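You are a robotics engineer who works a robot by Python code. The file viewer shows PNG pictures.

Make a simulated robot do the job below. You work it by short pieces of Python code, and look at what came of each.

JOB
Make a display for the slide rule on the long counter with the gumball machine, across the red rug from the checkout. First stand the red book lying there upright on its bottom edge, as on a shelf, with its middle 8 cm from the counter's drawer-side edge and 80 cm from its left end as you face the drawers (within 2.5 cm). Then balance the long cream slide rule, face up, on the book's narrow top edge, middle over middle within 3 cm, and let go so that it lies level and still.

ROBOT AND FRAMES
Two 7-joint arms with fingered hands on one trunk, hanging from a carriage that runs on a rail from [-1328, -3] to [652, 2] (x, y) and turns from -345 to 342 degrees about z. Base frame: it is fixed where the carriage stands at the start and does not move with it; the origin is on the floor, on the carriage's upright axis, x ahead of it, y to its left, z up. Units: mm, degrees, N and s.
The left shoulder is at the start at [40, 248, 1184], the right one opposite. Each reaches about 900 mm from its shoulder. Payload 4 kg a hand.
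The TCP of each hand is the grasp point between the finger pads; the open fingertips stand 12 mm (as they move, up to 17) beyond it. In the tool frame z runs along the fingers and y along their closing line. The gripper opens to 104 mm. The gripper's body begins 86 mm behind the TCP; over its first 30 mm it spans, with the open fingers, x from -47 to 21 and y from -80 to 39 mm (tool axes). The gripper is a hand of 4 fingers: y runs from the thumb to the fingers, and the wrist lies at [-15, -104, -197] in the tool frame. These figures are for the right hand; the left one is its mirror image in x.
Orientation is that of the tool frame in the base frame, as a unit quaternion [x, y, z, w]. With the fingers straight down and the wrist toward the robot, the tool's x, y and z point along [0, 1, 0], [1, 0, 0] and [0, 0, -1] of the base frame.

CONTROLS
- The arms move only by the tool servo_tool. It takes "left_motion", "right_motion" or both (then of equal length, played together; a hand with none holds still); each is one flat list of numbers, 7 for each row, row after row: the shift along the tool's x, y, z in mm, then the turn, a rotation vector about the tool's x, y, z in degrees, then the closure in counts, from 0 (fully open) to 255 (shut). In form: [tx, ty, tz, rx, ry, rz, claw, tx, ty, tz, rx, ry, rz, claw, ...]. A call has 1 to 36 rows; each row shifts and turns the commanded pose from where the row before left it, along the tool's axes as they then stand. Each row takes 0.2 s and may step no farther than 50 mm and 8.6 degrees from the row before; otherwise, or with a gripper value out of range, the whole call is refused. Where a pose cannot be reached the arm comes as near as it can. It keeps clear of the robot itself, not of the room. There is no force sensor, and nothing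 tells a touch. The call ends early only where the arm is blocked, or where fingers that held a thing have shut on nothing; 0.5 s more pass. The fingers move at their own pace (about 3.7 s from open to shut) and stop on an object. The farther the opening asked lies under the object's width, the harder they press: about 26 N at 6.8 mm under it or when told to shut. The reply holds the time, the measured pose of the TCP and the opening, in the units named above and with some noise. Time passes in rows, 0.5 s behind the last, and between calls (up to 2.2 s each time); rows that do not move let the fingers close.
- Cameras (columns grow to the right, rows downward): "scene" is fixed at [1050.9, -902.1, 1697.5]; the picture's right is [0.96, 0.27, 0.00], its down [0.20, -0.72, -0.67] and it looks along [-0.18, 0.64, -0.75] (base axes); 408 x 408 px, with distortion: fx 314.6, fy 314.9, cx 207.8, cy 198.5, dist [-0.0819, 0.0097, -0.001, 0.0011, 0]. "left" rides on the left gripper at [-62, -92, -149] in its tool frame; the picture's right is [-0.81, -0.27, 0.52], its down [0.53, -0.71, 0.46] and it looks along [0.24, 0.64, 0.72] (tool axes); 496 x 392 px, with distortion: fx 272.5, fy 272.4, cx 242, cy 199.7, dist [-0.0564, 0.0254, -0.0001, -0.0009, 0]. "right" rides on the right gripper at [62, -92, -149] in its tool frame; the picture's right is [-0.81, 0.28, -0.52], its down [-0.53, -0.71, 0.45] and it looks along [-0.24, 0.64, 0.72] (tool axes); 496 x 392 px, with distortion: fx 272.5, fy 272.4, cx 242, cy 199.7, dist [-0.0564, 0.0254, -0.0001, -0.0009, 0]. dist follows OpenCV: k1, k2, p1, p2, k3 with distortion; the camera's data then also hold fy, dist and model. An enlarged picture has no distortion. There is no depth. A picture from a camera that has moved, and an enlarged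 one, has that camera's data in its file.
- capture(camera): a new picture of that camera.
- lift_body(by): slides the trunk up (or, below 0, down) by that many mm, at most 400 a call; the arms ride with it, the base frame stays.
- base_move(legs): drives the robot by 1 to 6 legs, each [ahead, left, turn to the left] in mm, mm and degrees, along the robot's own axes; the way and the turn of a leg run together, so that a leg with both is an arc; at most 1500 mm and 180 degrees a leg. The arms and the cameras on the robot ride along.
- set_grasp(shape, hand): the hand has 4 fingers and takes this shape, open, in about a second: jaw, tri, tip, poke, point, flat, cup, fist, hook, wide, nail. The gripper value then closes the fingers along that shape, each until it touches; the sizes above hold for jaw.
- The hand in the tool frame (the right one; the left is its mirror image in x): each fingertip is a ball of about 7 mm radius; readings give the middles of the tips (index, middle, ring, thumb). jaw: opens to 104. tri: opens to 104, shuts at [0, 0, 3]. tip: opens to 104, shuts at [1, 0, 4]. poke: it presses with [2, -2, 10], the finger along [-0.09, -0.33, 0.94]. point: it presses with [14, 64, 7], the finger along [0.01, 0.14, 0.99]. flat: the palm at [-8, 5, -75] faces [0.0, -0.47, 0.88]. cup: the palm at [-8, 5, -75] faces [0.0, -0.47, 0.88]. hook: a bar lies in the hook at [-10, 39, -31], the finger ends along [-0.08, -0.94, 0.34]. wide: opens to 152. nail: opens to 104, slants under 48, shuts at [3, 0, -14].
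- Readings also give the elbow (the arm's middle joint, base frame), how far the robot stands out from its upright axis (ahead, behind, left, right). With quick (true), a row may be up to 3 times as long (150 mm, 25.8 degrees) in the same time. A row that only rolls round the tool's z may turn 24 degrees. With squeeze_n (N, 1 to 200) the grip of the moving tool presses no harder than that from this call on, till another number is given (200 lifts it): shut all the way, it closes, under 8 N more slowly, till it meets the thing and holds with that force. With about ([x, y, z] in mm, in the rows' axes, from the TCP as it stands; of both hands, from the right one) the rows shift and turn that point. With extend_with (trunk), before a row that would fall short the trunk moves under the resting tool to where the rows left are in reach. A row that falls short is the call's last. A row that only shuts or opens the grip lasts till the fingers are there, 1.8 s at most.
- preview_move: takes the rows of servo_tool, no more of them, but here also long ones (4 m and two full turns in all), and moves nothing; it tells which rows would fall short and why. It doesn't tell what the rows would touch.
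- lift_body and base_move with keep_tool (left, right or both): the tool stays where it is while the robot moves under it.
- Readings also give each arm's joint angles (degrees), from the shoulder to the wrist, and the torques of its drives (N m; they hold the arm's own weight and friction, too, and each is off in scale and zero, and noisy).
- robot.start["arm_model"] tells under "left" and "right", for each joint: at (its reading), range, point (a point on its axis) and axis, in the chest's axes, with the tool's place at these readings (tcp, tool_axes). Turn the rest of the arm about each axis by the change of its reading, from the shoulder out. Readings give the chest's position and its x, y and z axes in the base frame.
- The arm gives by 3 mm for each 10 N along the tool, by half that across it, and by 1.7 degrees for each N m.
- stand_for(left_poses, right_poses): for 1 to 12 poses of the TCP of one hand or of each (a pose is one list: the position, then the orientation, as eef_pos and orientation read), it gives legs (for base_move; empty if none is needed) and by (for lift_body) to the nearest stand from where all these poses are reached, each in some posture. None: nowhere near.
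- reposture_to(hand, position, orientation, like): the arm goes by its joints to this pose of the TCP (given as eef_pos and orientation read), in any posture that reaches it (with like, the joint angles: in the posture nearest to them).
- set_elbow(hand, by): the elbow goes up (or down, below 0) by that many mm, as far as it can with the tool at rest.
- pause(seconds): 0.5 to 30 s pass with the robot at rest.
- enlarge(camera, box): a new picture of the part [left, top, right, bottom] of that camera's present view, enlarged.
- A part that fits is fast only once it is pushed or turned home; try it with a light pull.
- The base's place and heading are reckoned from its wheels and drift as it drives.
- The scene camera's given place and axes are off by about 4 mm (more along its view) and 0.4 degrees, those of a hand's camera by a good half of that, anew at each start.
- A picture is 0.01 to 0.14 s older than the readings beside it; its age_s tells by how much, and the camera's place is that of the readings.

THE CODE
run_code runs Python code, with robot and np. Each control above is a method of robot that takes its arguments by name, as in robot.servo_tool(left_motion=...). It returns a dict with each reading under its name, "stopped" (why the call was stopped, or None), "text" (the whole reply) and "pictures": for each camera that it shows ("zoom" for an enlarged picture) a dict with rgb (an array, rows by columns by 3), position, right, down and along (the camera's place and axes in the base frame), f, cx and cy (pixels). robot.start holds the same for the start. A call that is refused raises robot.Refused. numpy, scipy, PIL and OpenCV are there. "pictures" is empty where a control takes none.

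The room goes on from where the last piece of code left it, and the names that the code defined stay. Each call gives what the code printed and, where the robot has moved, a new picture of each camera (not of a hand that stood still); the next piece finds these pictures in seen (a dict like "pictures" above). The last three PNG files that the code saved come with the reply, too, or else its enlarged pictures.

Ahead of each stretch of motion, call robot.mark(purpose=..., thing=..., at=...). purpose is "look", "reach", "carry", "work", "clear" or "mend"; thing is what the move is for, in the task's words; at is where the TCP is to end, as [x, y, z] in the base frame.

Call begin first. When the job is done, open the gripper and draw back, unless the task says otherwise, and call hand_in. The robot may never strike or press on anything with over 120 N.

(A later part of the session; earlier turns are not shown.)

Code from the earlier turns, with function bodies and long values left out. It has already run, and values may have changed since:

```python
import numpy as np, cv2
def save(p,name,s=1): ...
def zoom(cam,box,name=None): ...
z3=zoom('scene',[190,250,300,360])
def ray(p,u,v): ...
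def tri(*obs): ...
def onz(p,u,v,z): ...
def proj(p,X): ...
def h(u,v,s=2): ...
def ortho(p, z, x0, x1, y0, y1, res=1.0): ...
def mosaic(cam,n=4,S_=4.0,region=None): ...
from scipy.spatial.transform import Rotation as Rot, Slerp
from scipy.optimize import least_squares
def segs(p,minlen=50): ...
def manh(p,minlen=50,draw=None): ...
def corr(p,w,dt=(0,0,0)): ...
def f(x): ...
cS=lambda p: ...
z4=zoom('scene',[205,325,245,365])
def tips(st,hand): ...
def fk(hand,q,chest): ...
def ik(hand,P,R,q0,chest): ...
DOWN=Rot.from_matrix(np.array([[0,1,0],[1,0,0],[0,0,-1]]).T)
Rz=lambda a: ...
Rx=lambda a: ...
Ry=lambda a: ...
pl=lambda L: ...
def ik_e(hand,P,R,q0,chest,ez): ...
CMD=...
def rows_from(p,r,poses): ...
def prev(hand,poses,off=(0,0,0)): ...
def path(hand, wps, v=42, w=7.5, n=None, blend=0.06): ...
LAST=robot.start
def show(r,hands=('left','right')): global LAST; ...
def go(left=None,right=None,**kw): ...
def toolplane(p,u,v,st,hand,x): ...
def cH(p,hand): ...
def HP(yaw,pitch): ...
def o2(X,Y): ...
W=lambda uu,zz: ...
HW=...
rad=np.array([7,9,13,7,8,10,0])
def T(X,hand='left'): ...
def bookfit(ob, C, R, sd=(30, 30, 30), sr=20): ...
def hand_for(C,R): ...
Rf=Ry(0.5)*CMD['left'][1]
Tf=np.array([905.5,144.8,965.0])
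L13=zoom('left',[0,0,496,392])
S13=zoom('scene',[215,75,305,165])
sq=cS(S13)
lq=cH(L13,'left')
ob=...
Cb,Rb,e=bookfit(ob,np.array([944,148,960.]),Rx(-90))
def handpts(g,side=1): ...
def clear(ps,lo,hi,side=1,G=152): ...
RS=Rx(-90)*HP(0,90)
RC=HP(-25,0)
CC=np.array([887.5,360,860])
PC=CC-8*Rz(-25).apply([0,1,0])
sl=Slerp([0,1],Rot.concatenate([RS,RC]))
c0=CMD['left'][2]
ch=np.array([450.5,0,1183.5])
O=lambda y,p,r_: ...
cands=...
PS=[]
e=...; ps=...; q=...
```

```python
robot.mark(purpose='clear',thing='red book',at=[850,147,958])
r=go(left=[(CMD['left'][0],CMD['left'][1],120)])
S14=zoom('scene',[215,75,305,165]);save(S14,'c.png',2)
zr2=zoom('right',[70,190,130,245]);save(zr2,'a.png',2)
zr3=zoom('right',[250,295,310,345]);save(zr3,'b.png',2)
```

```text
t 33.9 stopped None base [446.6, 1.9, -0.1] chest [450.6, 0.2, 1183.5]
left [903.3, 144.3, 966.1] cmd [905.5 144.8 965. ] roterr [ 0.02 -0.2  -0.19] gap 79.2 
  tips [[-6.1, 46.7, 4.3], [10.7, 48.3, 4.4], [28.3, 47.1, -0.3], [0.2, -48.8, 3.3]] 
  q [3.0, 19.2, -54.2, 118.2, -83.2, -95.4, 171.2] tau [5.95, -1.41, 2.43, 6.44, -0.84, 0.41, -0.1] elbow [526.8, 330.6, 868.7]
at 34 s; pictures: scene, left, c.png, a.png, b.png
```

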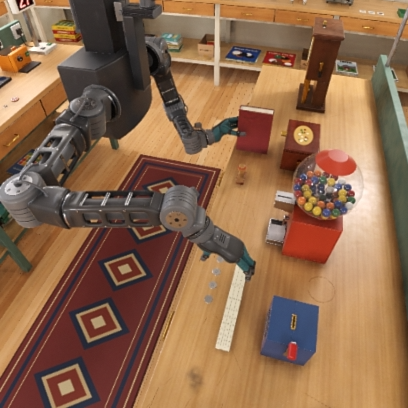

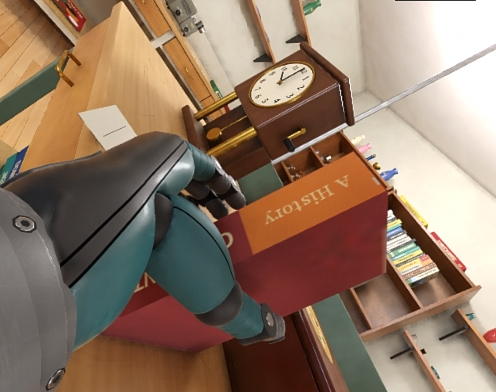

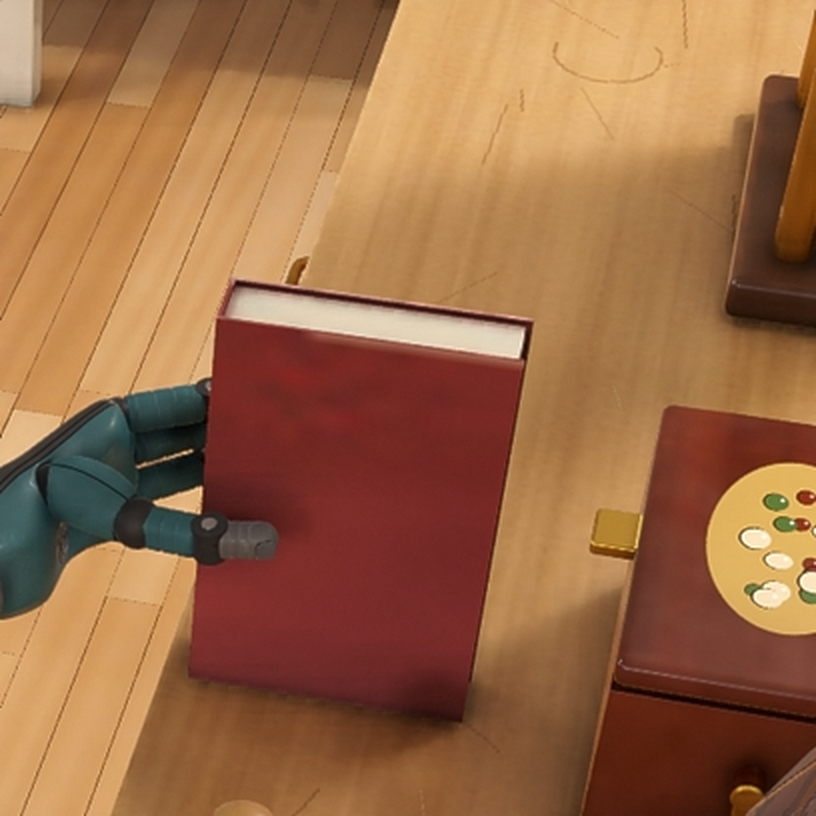

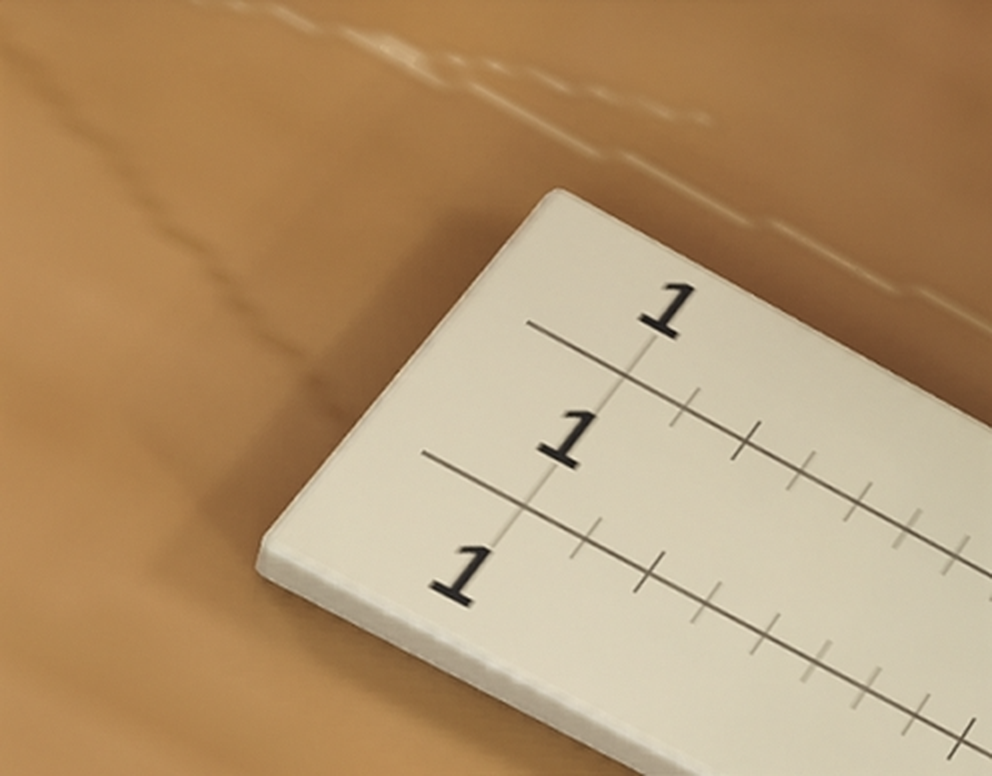

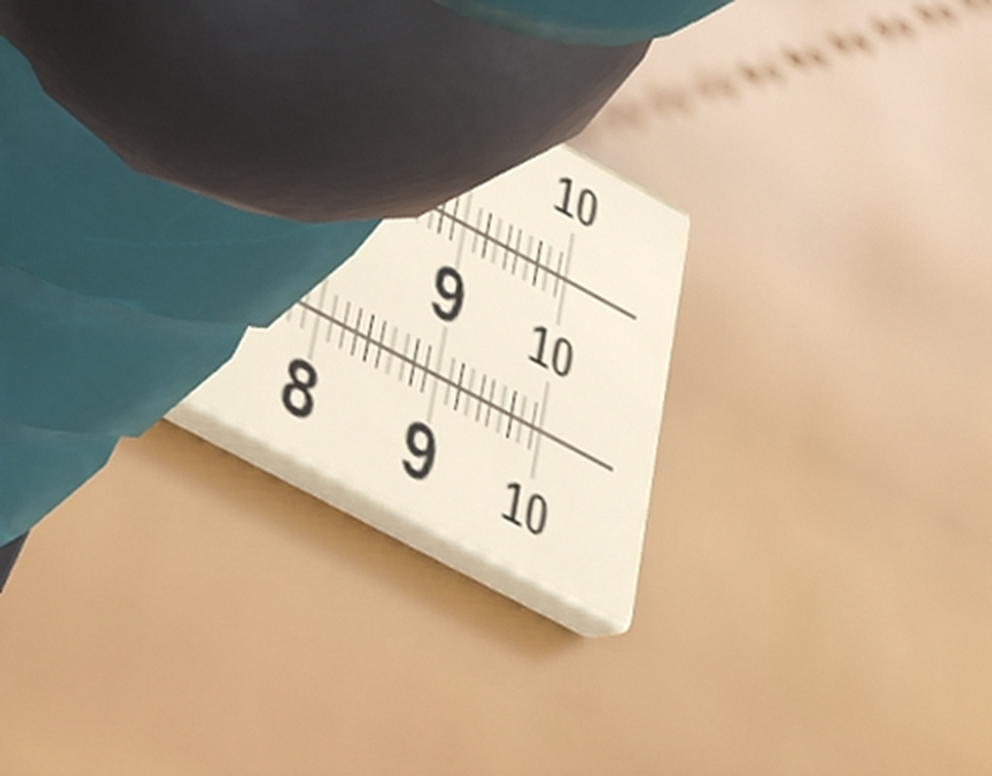

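```python
robot.mark(purpose='mend',thing='card that lay under the red book',at=[float(x) for x in PC+[0,0,10]])
ps=path('left',[([848,145,958],O(-2,-4,86),120),([853,230,925],O(-8,10,62),140),([905,305,906],O(-15,45,32),190),(PC+[0,0,22],RC,200)],w=7.5,v=35,blend=.035)
t=robot.preview_move(left_motion=rows_from(CMD['left'][0],CMD['left'][1],ps))['text'];print(t)
if t.startswith('every'):
    r=go(left=ps)
    L15=zoom('left',[100,120,400,392]);save(L15,'a.png',2)
    S15=zoom('scene',[215,75,305,165]);save(S15,'c.png',2)
```

```text
every row is in reach
left fingertips at the last pose, as now bent (base frame): [[923.0, 327.0, 877.0], [931.0, 342.0, 877.0], [937.0, 358.0, 881.0], [838.0, 373.0, 878.0]]
t 38.8 stopped None base [446.5, 1.9, -0.1] chest [450.6, 0.2, 1183.3]
left [883.9, 352.3, 879.8] cmd [884.1 352.7 882. ] roterr [-0.17 -0.38 -0.16] gap 33.8 
  tips [[-6.6, 24.8, 3.9], [10.7, 23.2, 3.8], [27.0, 24.6, 0.3], [-0.4, -23.7, 2.9]] 
  q [-23.7, 130.0, -15.1, 126.6, 0.6, -5.2, 109.1] tau [10.05, 8.81, 5.25, -2.36, -0.03, -0.12, -0.09] elbow [596.9, 505.2, 1360.3]
at 39 s; pictures: scene, left, a.png, c.png
```

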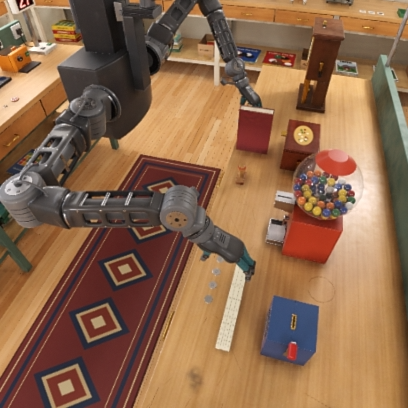

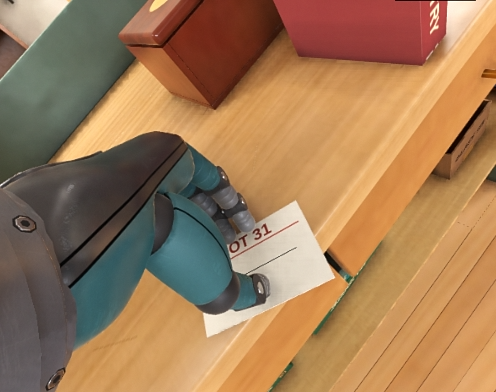

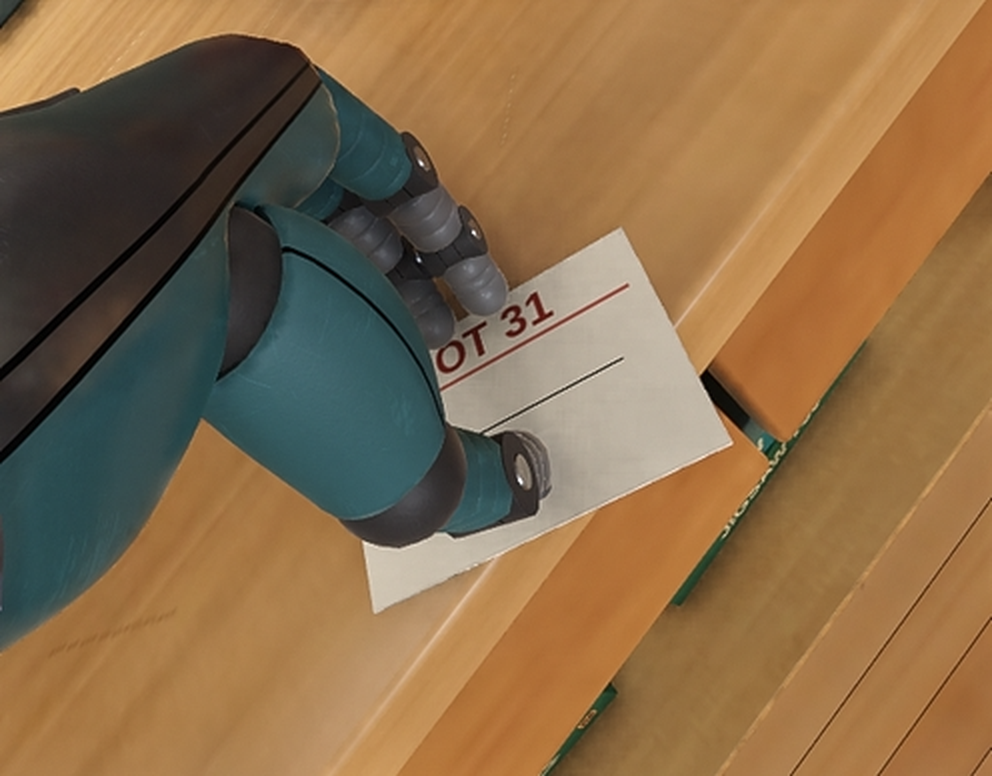

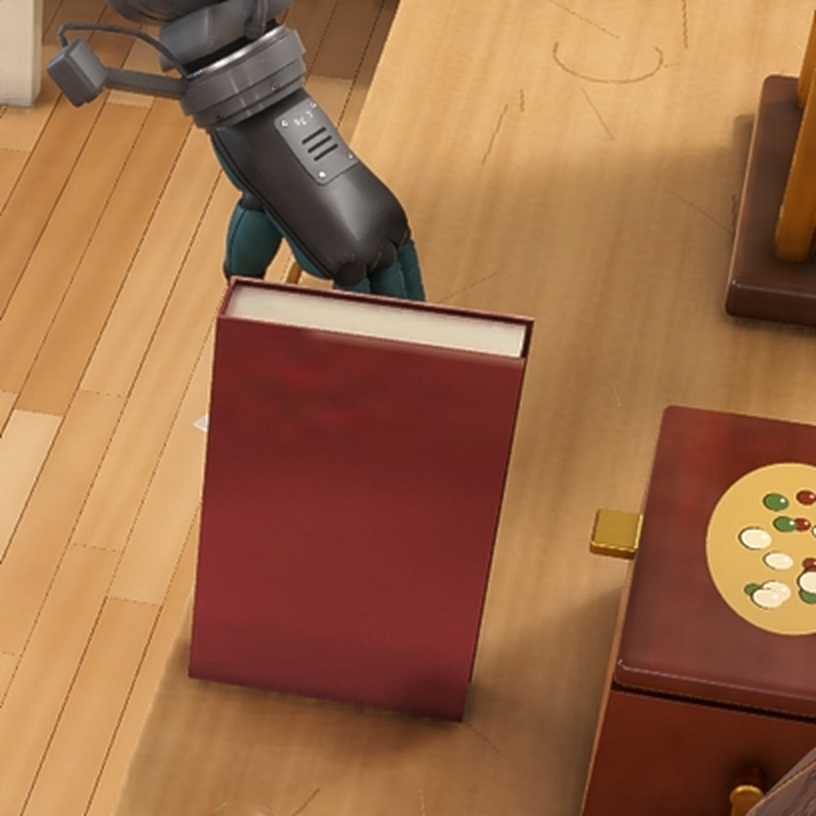

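```python
lq=cH(L15,'left');cp=[h(732,443),h(621,228),h(374,613)]
for zz in (857,860):
    a,b,c=[onz(lq,*p,zz) for p in cp];print(zz,a,np.linalg.norm(b-a),np.linalg.norm(c-a),(b+c)/2,np.degrees(np.arctan2(*(c-a)[:2])))
print(tri((lq,*cp[0]),(cS(S15),*h(192,424))))
a,b,c=[onz(lq,*p,859) for p in cp];CC=(b+c)/2
uc=Rz(-25).apply([1,0,0]);vc=Rz(-25).apply([0,1,0])
P1=CC+3*uc-4*vc;P1[2]=868.5
r=go(left=path('left',[(P1+[0,0,6],RC,220),(P1,RC,220)],n=4))
L16=zoom('left',[100,120,400,392]);save(L16,'a.png',2)
```

```text
857 [836.067 328.649 857.   ] 65.67497658879584 101.35021606954393 [888.358 359.058 857.   ] 26.942617787511352
860 [835.009 328.774 860.   ] 64.53957704829931 99.59805726064064 [886.397 358.658 860.   ] 26.94261778751137
(array([835.4, 328.8, 859.4]), [0.2, 0.2])
t 40.1 stopped None base [446.6, 1.9, -0.1] chest [451.9, 1.5, 1184.8]
left [889.3, 352.9, 870.4] cmd [888.1 353.9 868.5] roterr [-0.13 -0.22 -0.07] gap 20.9 
  tips [[-6.2, 10.0, 1.2], [11.0, 13.2, 2.1], [26.7, 18.6, -0.1], [-2.2, -4.9, -1.2]] 
  q [-26.8, 129.0, -13.2, 124.9, 0.6, -5.5, 108.6] tau [7.28, 8.12, 2.78, -1.31, -0.05, 0.25, -0.14] elbow [608.2, 502.9, 1348.8]
at 40 s; pictures: scene, left, a.png
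```

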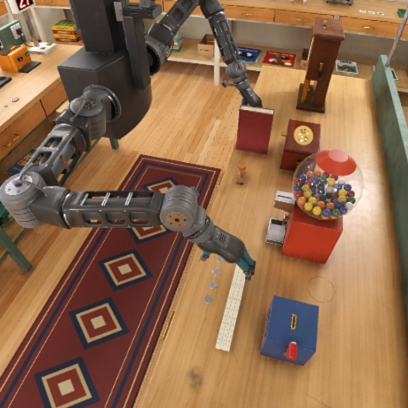

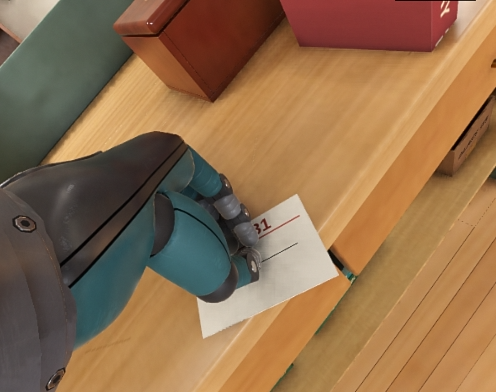

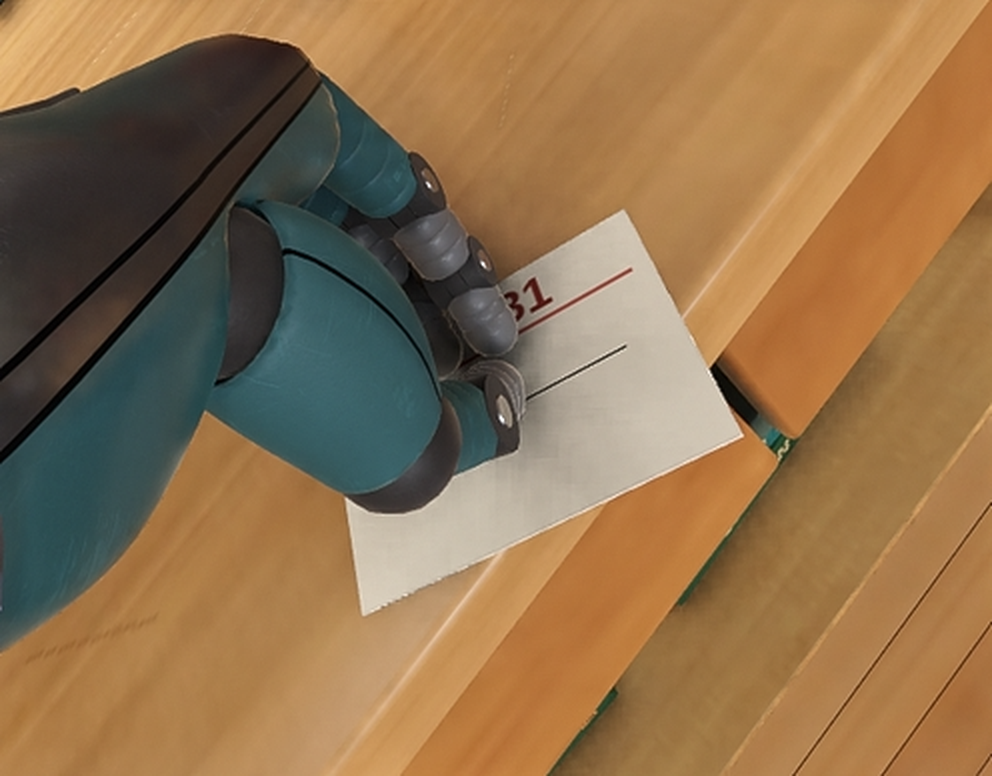

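```python
lq=cH(L16,'left');a,b,c=[onz(lq,*h(*p),860) for p in [(742,435),(623,208),(363,615)]];CC=(b+c)/2;yaw=np.degrees(np.arctan2(*(c-a)[:2]));print(CC,yaw)
P2=np.array([934.6,352.8,860])+Rz(yaw).apply(CMD['left'][0]-CC)
robot.mark(purpose='mend',thing='card that lay under the red book',at=[float(x) for x in P2])
r=go(left=path('left',[(P2,Rz(yaw)*RC,220)],n=7))
L17=zoom('left',[100,120,400,392]);save(L17,'a.png',2)
```

```text
[888.991 357.76  860.   ] 26.959910473613494
t 42.0 stopped None base [446.7, 1.9, -0.1] chest [452.1, 1.8, 1185.0]
left [937.2, 349.9, 871.2] cmd [935.5 348.9 868.5] roterr [-0.16 -0.   -0.34] gap 18.4 
  tips [[-5.5, 14.9, 2.7], [11.1, 17.0, 3.4], [26.7, 18.6, -0.1], [-2.1, -7.9, 1.0]] 
  q [-36.6, 136.5, -1.1, 123.3, 27.1, -24.5, 113.8] tau [8.32, 6.06, 3.25, -1.5, 0.04, 0.25, -0.02] elbow [657.7, 472.8, 1356.2]
at 42 s; pictures: scene, left, a.png
```

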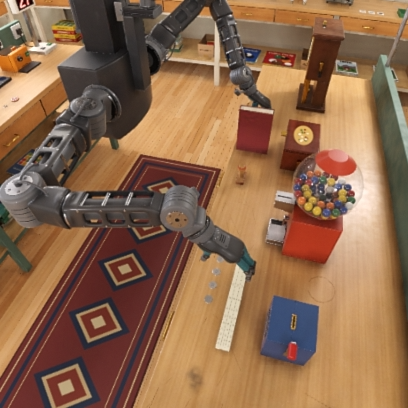

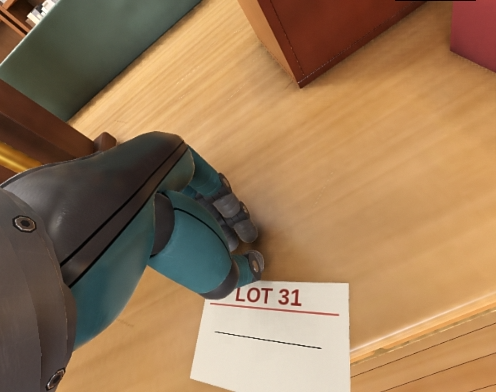

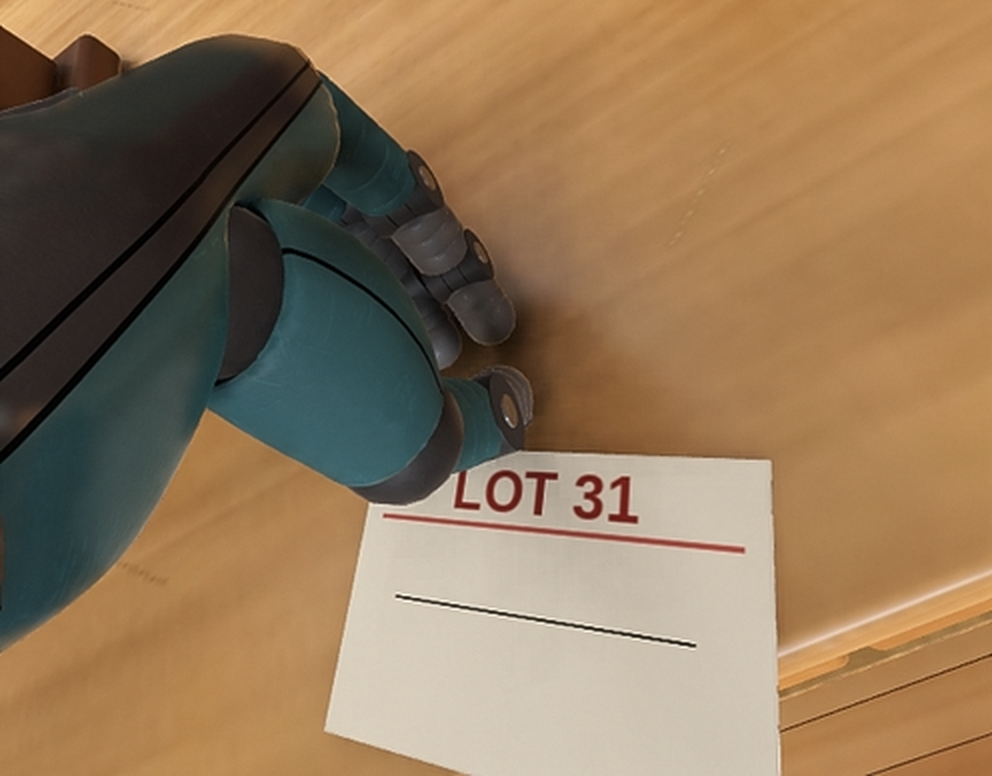

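```python
lq=cH(L17,'left');b,c=[onz(lq,*h(*p),860) for p in [(772,460),(324,731)]];CC=(b+c)/2
yaw=np.degrees(np.arctan2(*(c-b)[:2]))+np.degrees(np.arctan2(65,100));print(CC,yaw,np.linalg.norm(b-c))
uc=Rz(-yaw).apply([1,0,0]);vc=Rz(-yaw).apply([0,1,0]);A=CC-32.5*uc-50*vc;print(A)
RN=HP(-14,14);off=RN.apply([0,-38,3]);t0=A+9*vc-16*uc;t0[2]=860;print(t0,t0-off)
Pn=CMD['left'][0]
ps=path('left',[(Pn+[-3,0,20],CMD['left'][1],215),(t0-off+[3,0,24],RN,150),(t0-off,RN,150)],v=25,w=6,blend=.04)
print([tuple((P+R.apply([0,-7-76*(1-c/255),3])).round()) for P,R,c in ps])
print(robot.preview_move(left_motion=rows_from(CMD['left'][0],CMD['left'][1],ps))['text'])
```

```text
[888.844 357.957 860.   ] 27.125274491017695 119.0243891398638
[837.122 328.274 860.   ]
[826.985 343.579 860.   ] [862.057 334.835 872.104]
[(np.float64(917.0), np.float64(348.0), np.float64(871.0)), (np.float64(911.0), np.float64(348.0), np.float64(884.0)), (np.float64(890.0), np.float64(346.0), np.float64(886.0)), (np.float64(869.0), np.float64(345.0), np.float64(886.0)), (np.float64(848.0), np.float64(344.0), np.float64(885.0)), (np.float64(830.0), np.float64(344.0), np.float64(881.0)), (np.float64(827.0), np.float64(344.0), np.float64(865.0)), (np.float64(827.0), np.float64(344.0), np.float64(860.0))]
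every row is in reach
left fingertips at the last pose, as now bent (base frame): [[874.0, 325.0, 872.0], [881.0, 341.0, 871.0], [884.0, 357.0, 876.0], [853.0, 335.0, 868.0]]
at 42 s; pictures: scene
```

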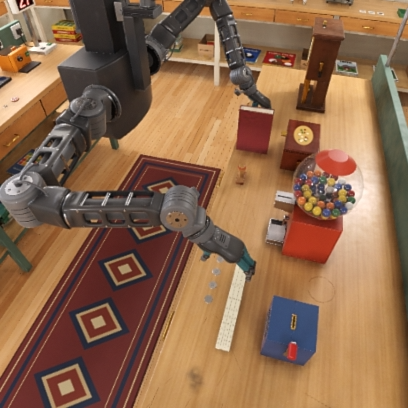

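```python
ps=[(P,R,(220 if i==0 else 150)) for i,(P,R,c) in enumerate(ps)]
robot.mark(purpose='mend',thing='card that lay under the red book',at=[float(x) for x in t0-off])
r=go(left=ps);print(tips(LAST,'left'))
L18=zoom('left',[100,120,400,392]);save(L18,'a.png',2)
S18=zoom('scene',[215,90,265,140]);save(S18,'c.png',2)
```

```text
t 44.0 stopped None base [446.6, 1.9, -0.1] chest [449.6, 1.5, 1183.7]
left [861.1, 336.2, 870.9] cmd [862.1 334.8 872.1] roterr [ 0.07 -0.09  0.01] gap 64.2 
  tips [[-6.4, 37.1, 4.7], [11.3, 38.4, 4.3], [27.8, 38.1, 0.0], [-0.6, -39.3, 3.6]] 
  q [-2.8, 108.7, -36.3, 137.5, -8.1, -26.3, 103.1] tau [6.79, 10.61, 5.8, 0.48, -0.31, -0.03, 0.03] elbow [523.0, 561.8, 1272.1]
[[895.581 321.009 875.348]
 [900.987 337.902 876.08 ]
 [903.677 354.23  880.204]
 [824.818 344.639 857.855]]
at 44 s; pictures: scene, left, a.png, c.png
```

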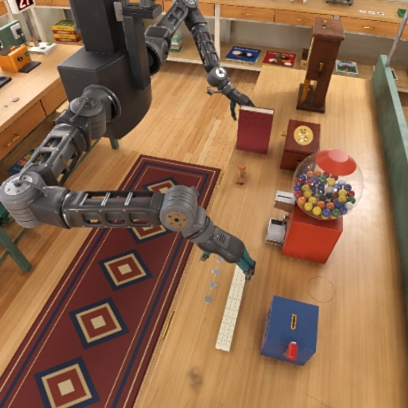

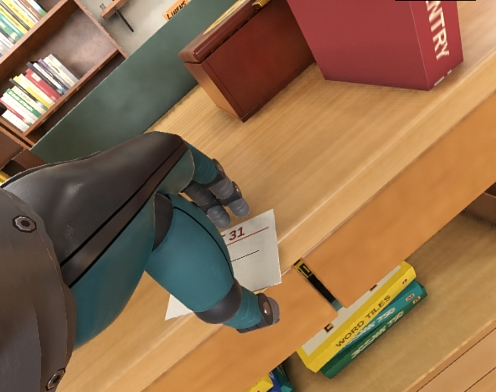

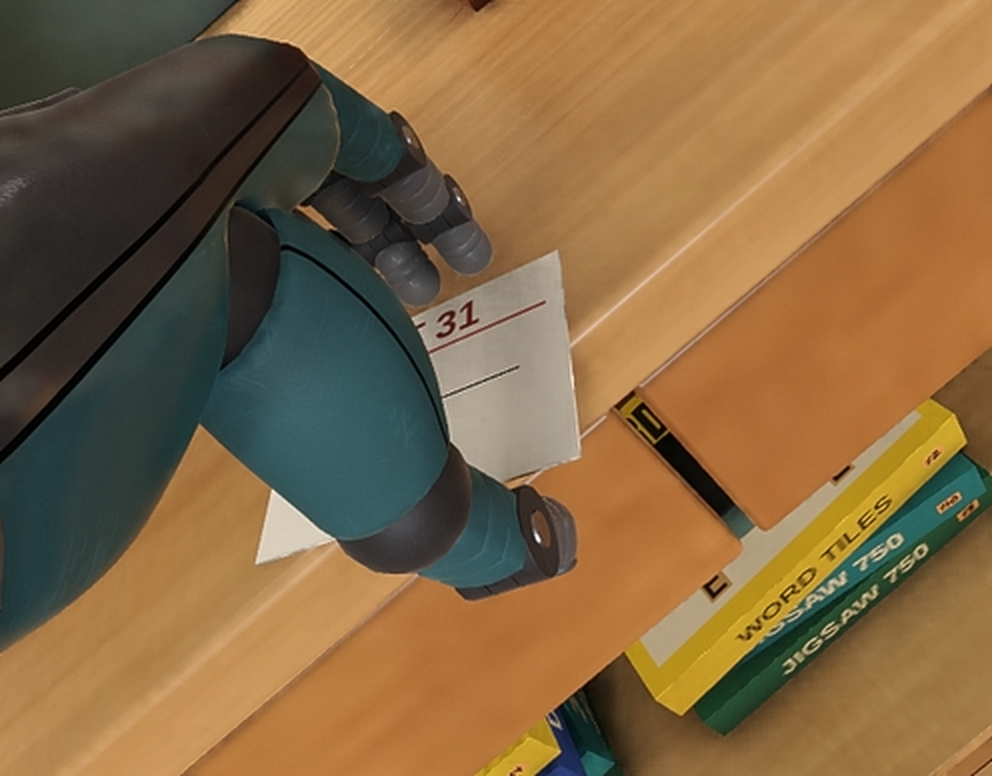

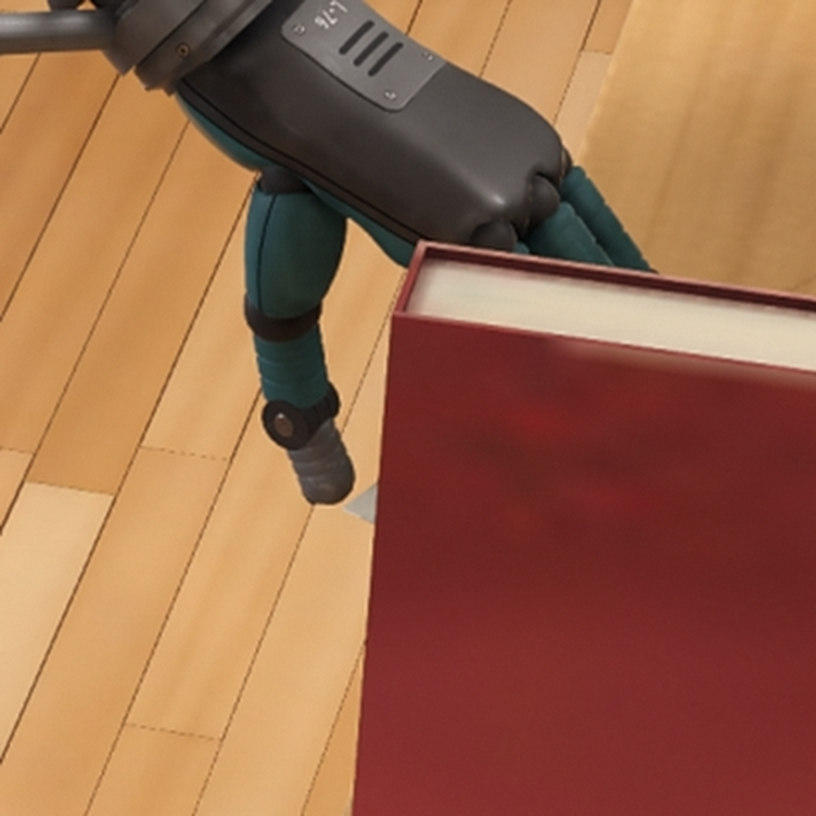

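```python
o,d=ray(cS(S18),*h(328,479));tv=o+d*(344.6-o[1])/d[1];print('thumb seen',tv)
dx=float(np.clip(864-7.5-0.5-max(tv[0],824.8),24,32));dz=float(np.clip(859-tv[2],0,4));print(dx,dz)
P3=CMD['left'][0]+[dx,-10,dz]
robot.mark(purpose='mend',thing='card that lay under the red book',at=[float(x) for x in P3])
r=go(left=path('left',[(P3,RN,150)],n=6));print(tips(LAST,'left'))
L19=zoom('left',[100,120,400,392]);save(L19,'a.png',2)
```

```text
thumb seen [826.639 344.6   857.786]
29.361130618200605 1.2139673224368153
t 45.5 stopped None base [446.5, 1.9, -0.1] chest [449.5, 1.5, 1183.8]
left [891.6, 325.0, 872.3] cmd [891.4 324.8 873.3] roterr [0. 0. 0.] gap 64.6 
  tips [[-6.4, 37.1, 4.7], [11.3, 38.4, 4.3], [27.8, 38.1, 0.0], [-0.6, -39.3, 3.6]] 
  q [-15.7, 105.4, -19.5, 133.7, 2.4, -27.2, 94.1] tau [7.9, 10.8, 6.66, 0.3, -0.3, 0.01, -0.03] elbow [543.9, 565.2, 1250.4]
[[926.085 309.808 876.713]
 [931.496 326.701 877.415]
 [934.195 343.033 881.515]
 [855.299 333.43  859.301]]
at 46 s; pictures: scene, left, a.png
```

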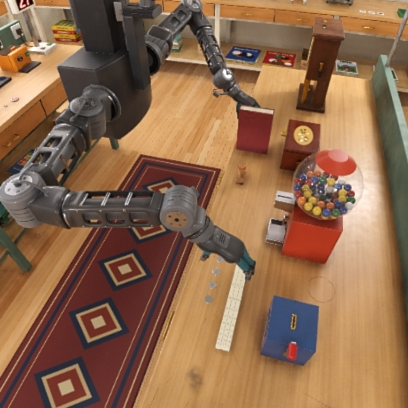

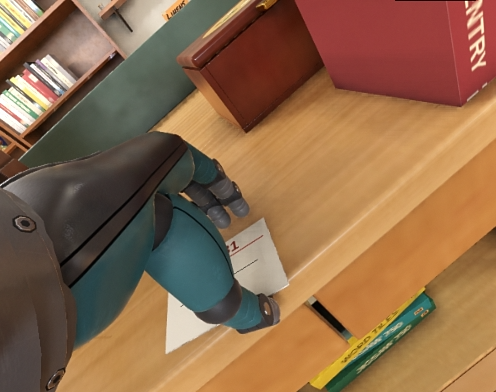

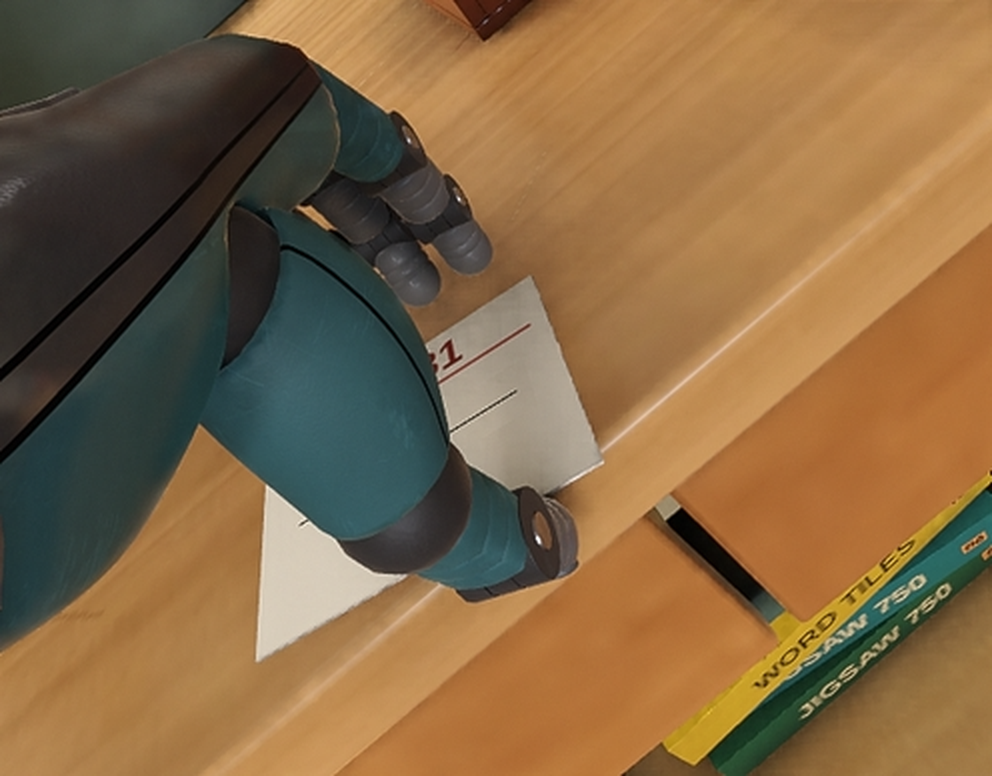

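```python
lq=cH(L19,'left');a,b,c=[onz(lq,*h(*p),860) for p in [(604,462),(531,276),(256,661)]];CC=(b+c)/2;yaw=np.degrees(np.arctan2(*(c-a)[:2]));print('card',CC,yaw,np.linalg.norm(CC-[934.3,352.8,860]))
sq=cS(S15)
ob=[(sq,h(233,279),(-1,-1,1)),(sq,h(534,319),(1,-1,1)),(sq,h(217,317),(-1,-1,-1)),(sq,h(526,359),(1,-1,-1)),(sq,h(463,720),(1,1,-1)),(sq,h(189,677),(-1,1,-1))]
print('book foot',onz(sq,*h(463,720),859.3),onz(sq,*h(189,677),859.3))
top=np.array([onz(sq,*o[1],859.3+194) for o in ob[:4]]);print('top',top,top.mean(0))
r2,r3=cH(zr2,'right'),cH(zr3,'right')
for a_,b_ in [((r3,*h(613,470)),(cS(z4),*h(309,436))),((r3,*h(636,318)),(cS(z4),*h(406,463))),((r2,*h(421,452)),(cS(z3),*h(374,80))),((r2,*h(527,322)),(cS(z3),*h(403,87)))]: print(tri(a_,b_))
P=onz(r2,*h(262,537),868)
for th in (5,6,7,8,9,10): print(th,proj(r2,P-[0,0,th])*2)
for zz in (866,868): print([onz(q,*h(*p),zz) for q,p in [(r2,(260,537)),(r2,(557,184)),(r3,(691,212)),(r3,(631,633))]])
robot.mark(purpose='reach',thing='slide rule',at=[1014,-531,870])
r=robot.set_grasp(shape='nail',hand='right');show(r,['right'])
S20=zoom('scene',[185,215,275,305]);save(S20,'c.png',2)
```

```text
card [902.94  358.419 860.   ] 11.999882286801554 31.8595769261594
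book foot [1007.556  128.039  859.3  ] [878.038 125.073 859.3  ]
top [[ 878.629  154.128 1053.3  ]
 [1006.854  156.847 1053.3  ]
 [ 878.101  123.303 1053.3  ]
 [1007.627  125.927 1053.3  ]] [ 942.803  140.051 1053.3  ]
(array([1007.5, -659. ,  867.4]), [0.7, 0.7])
(array([1020.3, -658.9,  867.5]), [0.7, 0.7])
(array([1007.3, -400.2,  868.2]), [0.6, 0.6])
(array([1019.8, -400.4,  868.6]), [0.7, 0.7])
5 [[255.465 562.748]]
6 [[254.206 567.919]]
7 [[252.953 573.062]]
8 [[251.706 578.178]]
9 [[250.467 583.267]]
10 [[249.233 588.329]]
[array([ 997.563, -394.619,  866.   ]), array([1032.681, -394.921,  866.   ]), array([1032.856, -663.835,  866.   ]), array([ 997.264, -664.107,  866.   ])]
[array([ 996.803, -394.941,  868.   ]), array([1031.68 , -395.241,  868.   ]), array([1031.854, -662.307,  868.   ]), array([ 996.506, -662.578,  868.   ])]
t 46.4 stopped None base [446.5, 1.9, -0.1] chest [449.5, 1.5, 1183.8]
right [979.3, -505.5, 1010.3] cmd [ 979.8 -505.1 1010. ] roterr [0. 0. 0.] gap 98.5 
  tips [[0.0, 58.1, 2.5], [-8.9, -2.9, -44.6], [-24.8, -8.4, -50.2], [-0.6, -58.8, 2.0]] 
  q [76.7, 88.8, -73.0, 102.5, -99.2, 57.8, -163.8] tau [9.8, 2.93, 9.64, -0.95, -0.19, -0.53, 0.18] elbow [528.2, -573.6, 1185.4]
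at 46 s; pictures: scene, right, c.png
```

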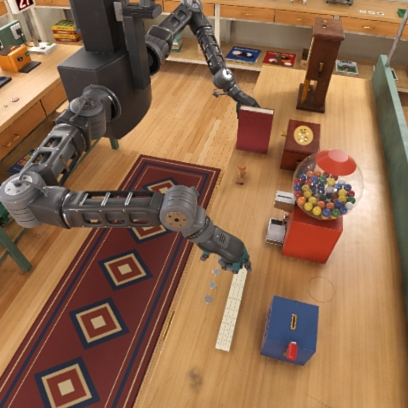

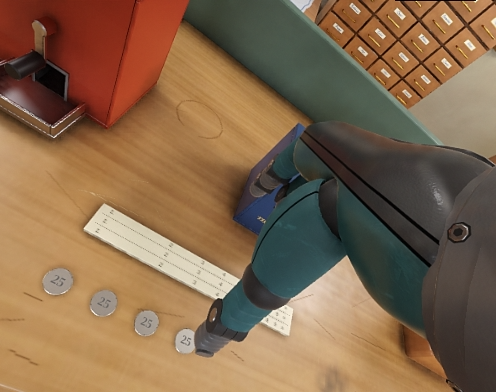

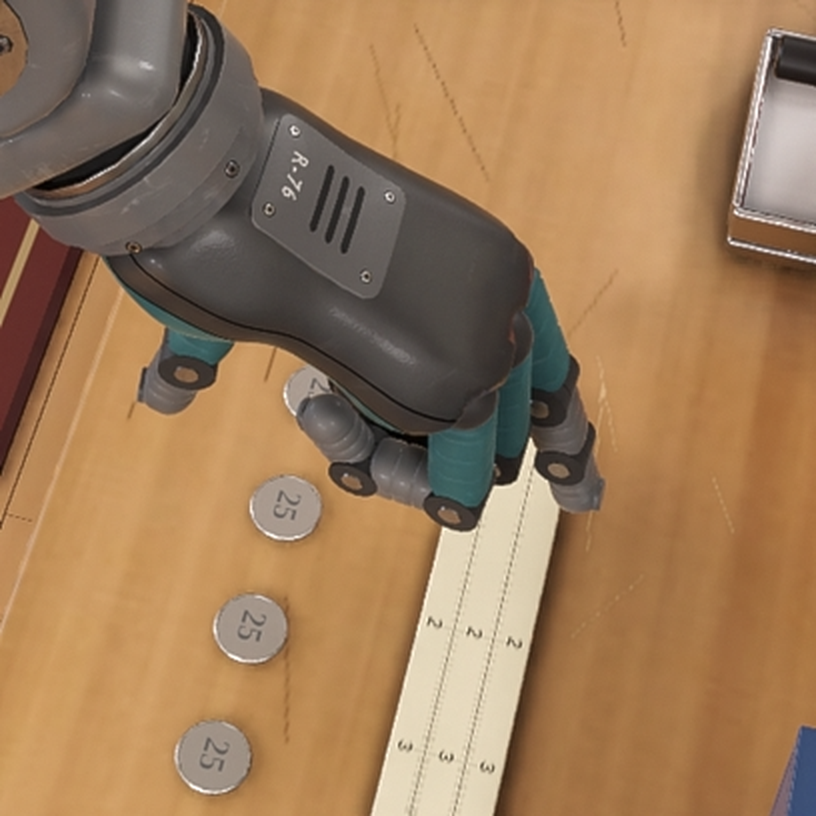

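```python
CMD['right'][0]=np.array(LAST['right_eef_pos'],float);CMD['right'][1]=Rot.from_quat(LAST['right_orientation'])
pl_=path('left',[(CMD['left'][0]+[-18,8,22],RN,150),([845,430,1030],HP(-36,33),60)],n=9)
pr_=path('right',[([1014,-529.3,905],DOWN,140),([1014,-529.3,882],DOWN,140)],n=9)
t=robot.preview_move(left_motion=rows_from(CMD['left'][0],CMD['left'][1],pl_),right_motion=rows_from(CMD['right'][0],CMD['right'][1],pr_))['text'];print(t)
if t.startswith('every'):
    robot.mark(purpose='reach',thing='slide rule',at=[1014,-529.3,868])
    r=go(left=pl_,right=pr_);print(tips(LAST,'right'))
    R21=zoom('right',[0,100,400,392]);save(R21,'a.png',2)
    R22=zoom('right',[180,195,310,300]);save(R22,'b.png',2)
    S21=zoom('scene',[180,245,295,360]);save(S21,'c.png',2)
```

```text
every row is in reach
left fingertips at the last pose, as now bent (base frame): [[868.0, 405.0, 1046.0], [878.0, 419.0, 1046.0], [886.0, 433.0, 1050.0], [818.0, 449.0, 1005.0]]
right fingertips at the last pose, as now bent (base frame): [[1071.0, -529.0, 880.0], [1010.0, -538.0, 927.0], [1005.0, -554.0, 933.0], [954.0, -529.0, 880.0]]
t 48.9 stopped None base [446.5, 1.9, -0.1] chest [450.2, 0.8, 1183.4]
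left [845.6, 429.7, 1030.0] cmd [ 845.  430. 1030.] roterr [ 0.13  0.05 -0.05] gap 112.5 
  tips [[-5.5, 64.1, 0.4], [10.3, 64.9, 1.6], [28.1, 65.3, -3.1], [-0.2, -66.4, -2.4]] 
  q [79.8, 121.8, -91.4, 124.2, -20.7, 33.2, 100.2] tau [0.66, 2.28, 8.61, -0.41, 0.49, -0.15, 0.05] elbow [348.5, 540.6, 1208.1]
right [1013.1, -530.9, 881.0] cmd [1014.  -529.3  882. ] roterr [ 0.   -0.16 -0.16] gap 44.4 
  tips [[1.2, 28.9, -14.6], [-9.3, -4.1, -46.7], [-25.1, -6.9, -55.9], [0.7, -30.5, -14.0]] 
  q [66.7, 81.1, -79.5, 89.6, -101.3, 41.0, -167.3] tau [11.43, 5.63, 9.28, -0.39, -0.24, -0.52, 0.22] elbow [563.2, -565.0, 1158.9]
[[1041.962 -529.782  895.682]
 [1008.842 -540.188  927.688]
 [1005.971 -555.98   936.88 ]
 [ 982.563 -530.114  894.914]]
at 49 s; pictures: scene, right, left, a.png, b.png, c.png
```

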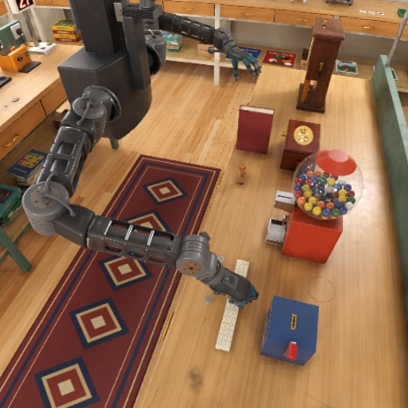

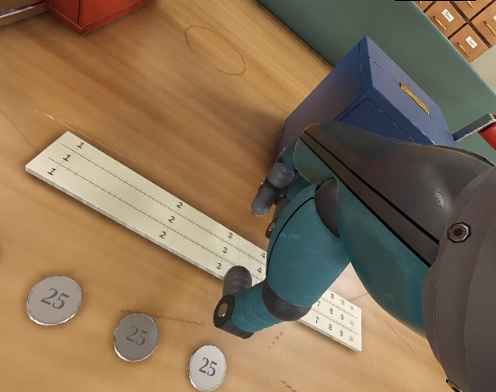

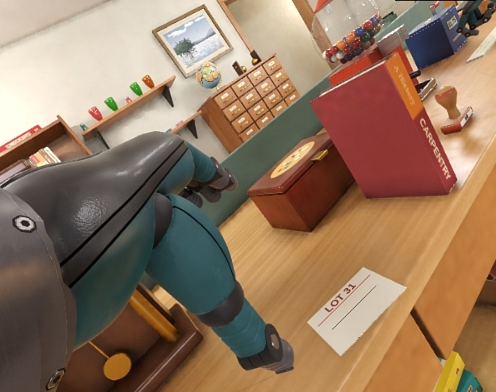

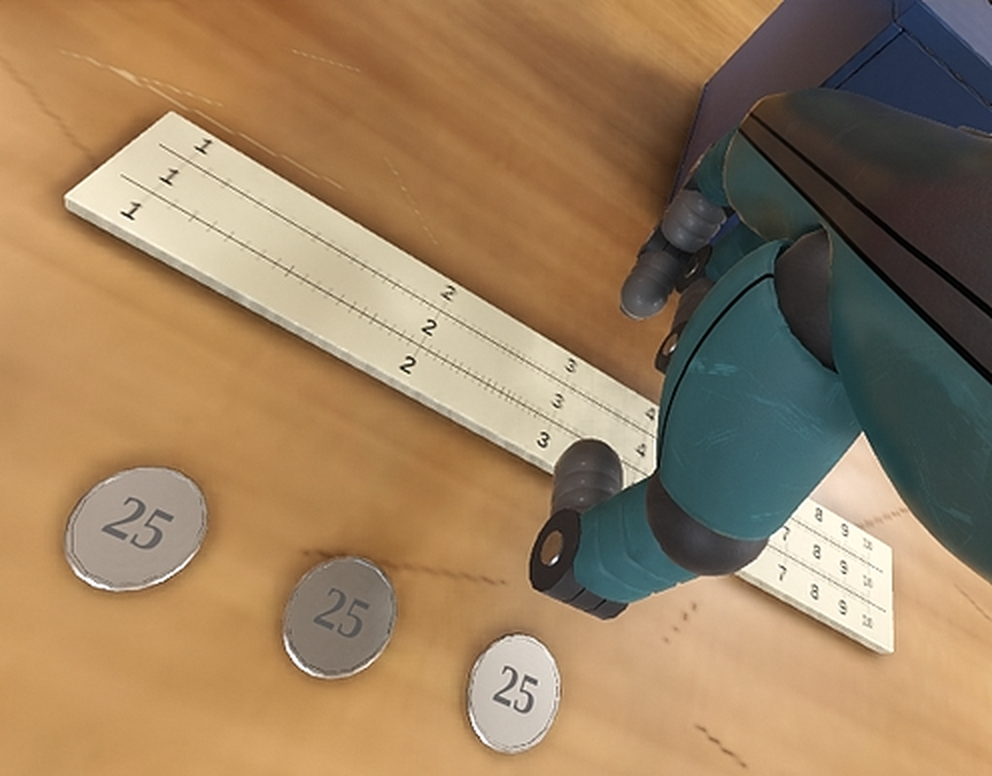

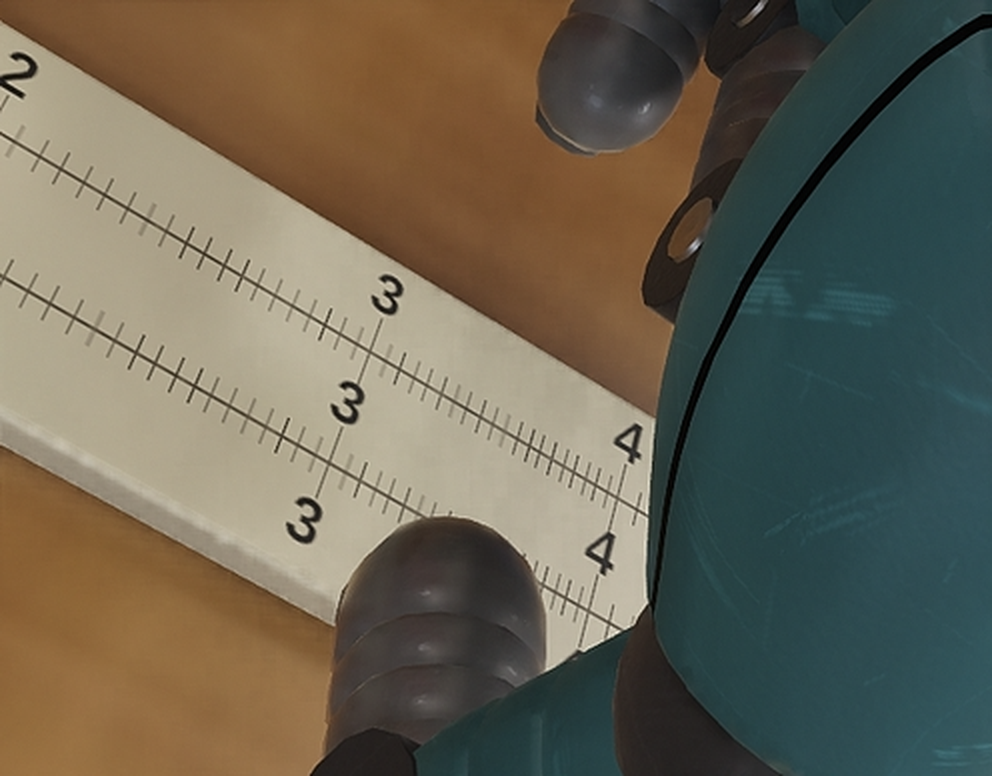

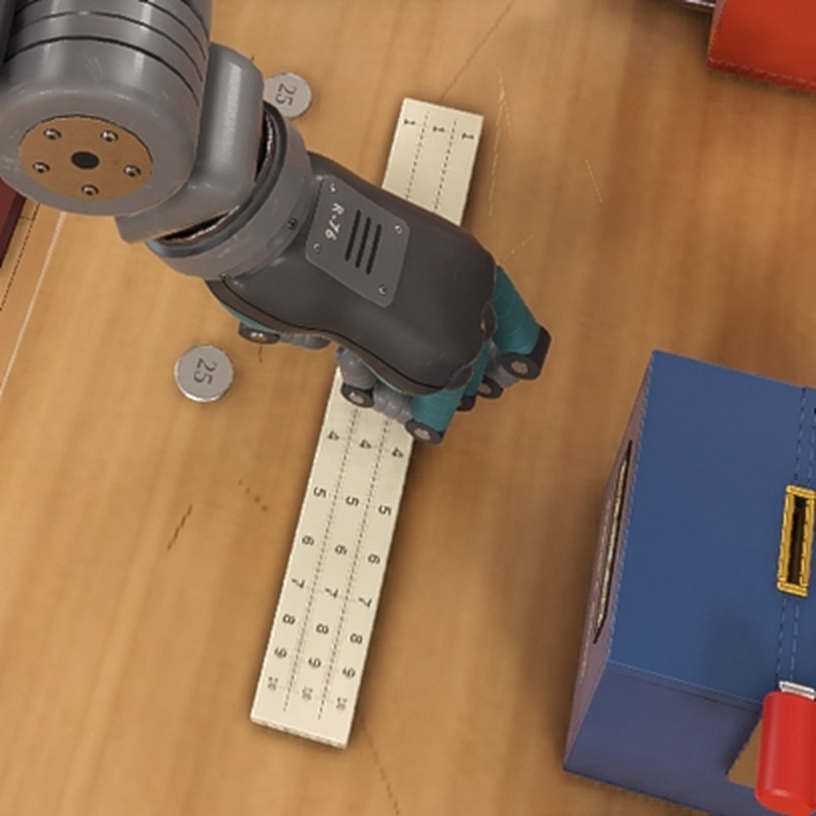

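```python
RL,RW_,RT=268.3,35.4,8.
def rulefit(ob,C,R,sr=20):
    def f(x):
        Rr=Rot.from_rotvec(x[3:])*R;r=list(x[:3]/30)+list(np.degrees(x[3:])/np.array(sr))
        for p,uv,c in ob: r+=list((proj(p,C+x[:3]+Rr.apply(np.array(c)*[RW_/2,RL/2,RT/2]))[0]-uv)/p['f']/0.002)
        return r
    s=least_squares(f,np.zeros(6),x_scale=[1,1,1,.01,.01,.01]);return C+s.x[:3],Rot.from_rotvec(s.x[3:])*R,np.round(s.fun[6:],1)
for q,q2 in ((R21,R22),(cH(R21,'right'),cH(R22,'right'))):
    C,R,e=rulefit([(q,h(64,198),(-1,1,1)),(q,h(170,110),(1,1,1)),(q,h(892,541),(1,-1,1)),(q,h(894,653),(-1,-1,1))],np.array([1014,-529.3,863.3]),Rot.identity(),sr=(.5,.5,5))
    print(C,R.as_euler('xyz',degrees=True),e,T(C,'right'))
    print(' tips predicted',proj(q2,tips(LAST,'right')[[0,3]])*2)
    for uv,X in (((610,85),tips(LAST,'right')[0]),((442,615),tips(LAST,'right')[3])): print('  seen',T(onz(q2,*h(*uv),X[2]),'right'))
zl2=zoom('left',[440,0,496,60]);save(zl2,'a.png',2)
```

```text
[1017.074 -529.527  864.417] [-0.047 -0.228  0.58 ] [-0.5 -0.4  0.3  0.5  0.1  2.7  0.2 -2.4] [ 1.384  3.923 16.594]
 tips predicted [[616.352 124.821]
 [438.291 708.947]]
  seen [  3.147  32.776 -14.589]
  seen [  2.823 -23.563 -13.98 ]
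[1016.553 -530.804  862.491] [-0.067 -0.228  0.36 ] [-0.5 -0.4  0.3  0.4  0.1  2.7  0.2 -2.4] [ 0.106  3.4   18.519]
 tips predicted [[618.722 105.081]
 [442.597 691.135]]
  seen [  2.743  30.466 -14.596]
  seen [  2.675 -25.061 -13.985]
at 49 s; pictures: a.png
```

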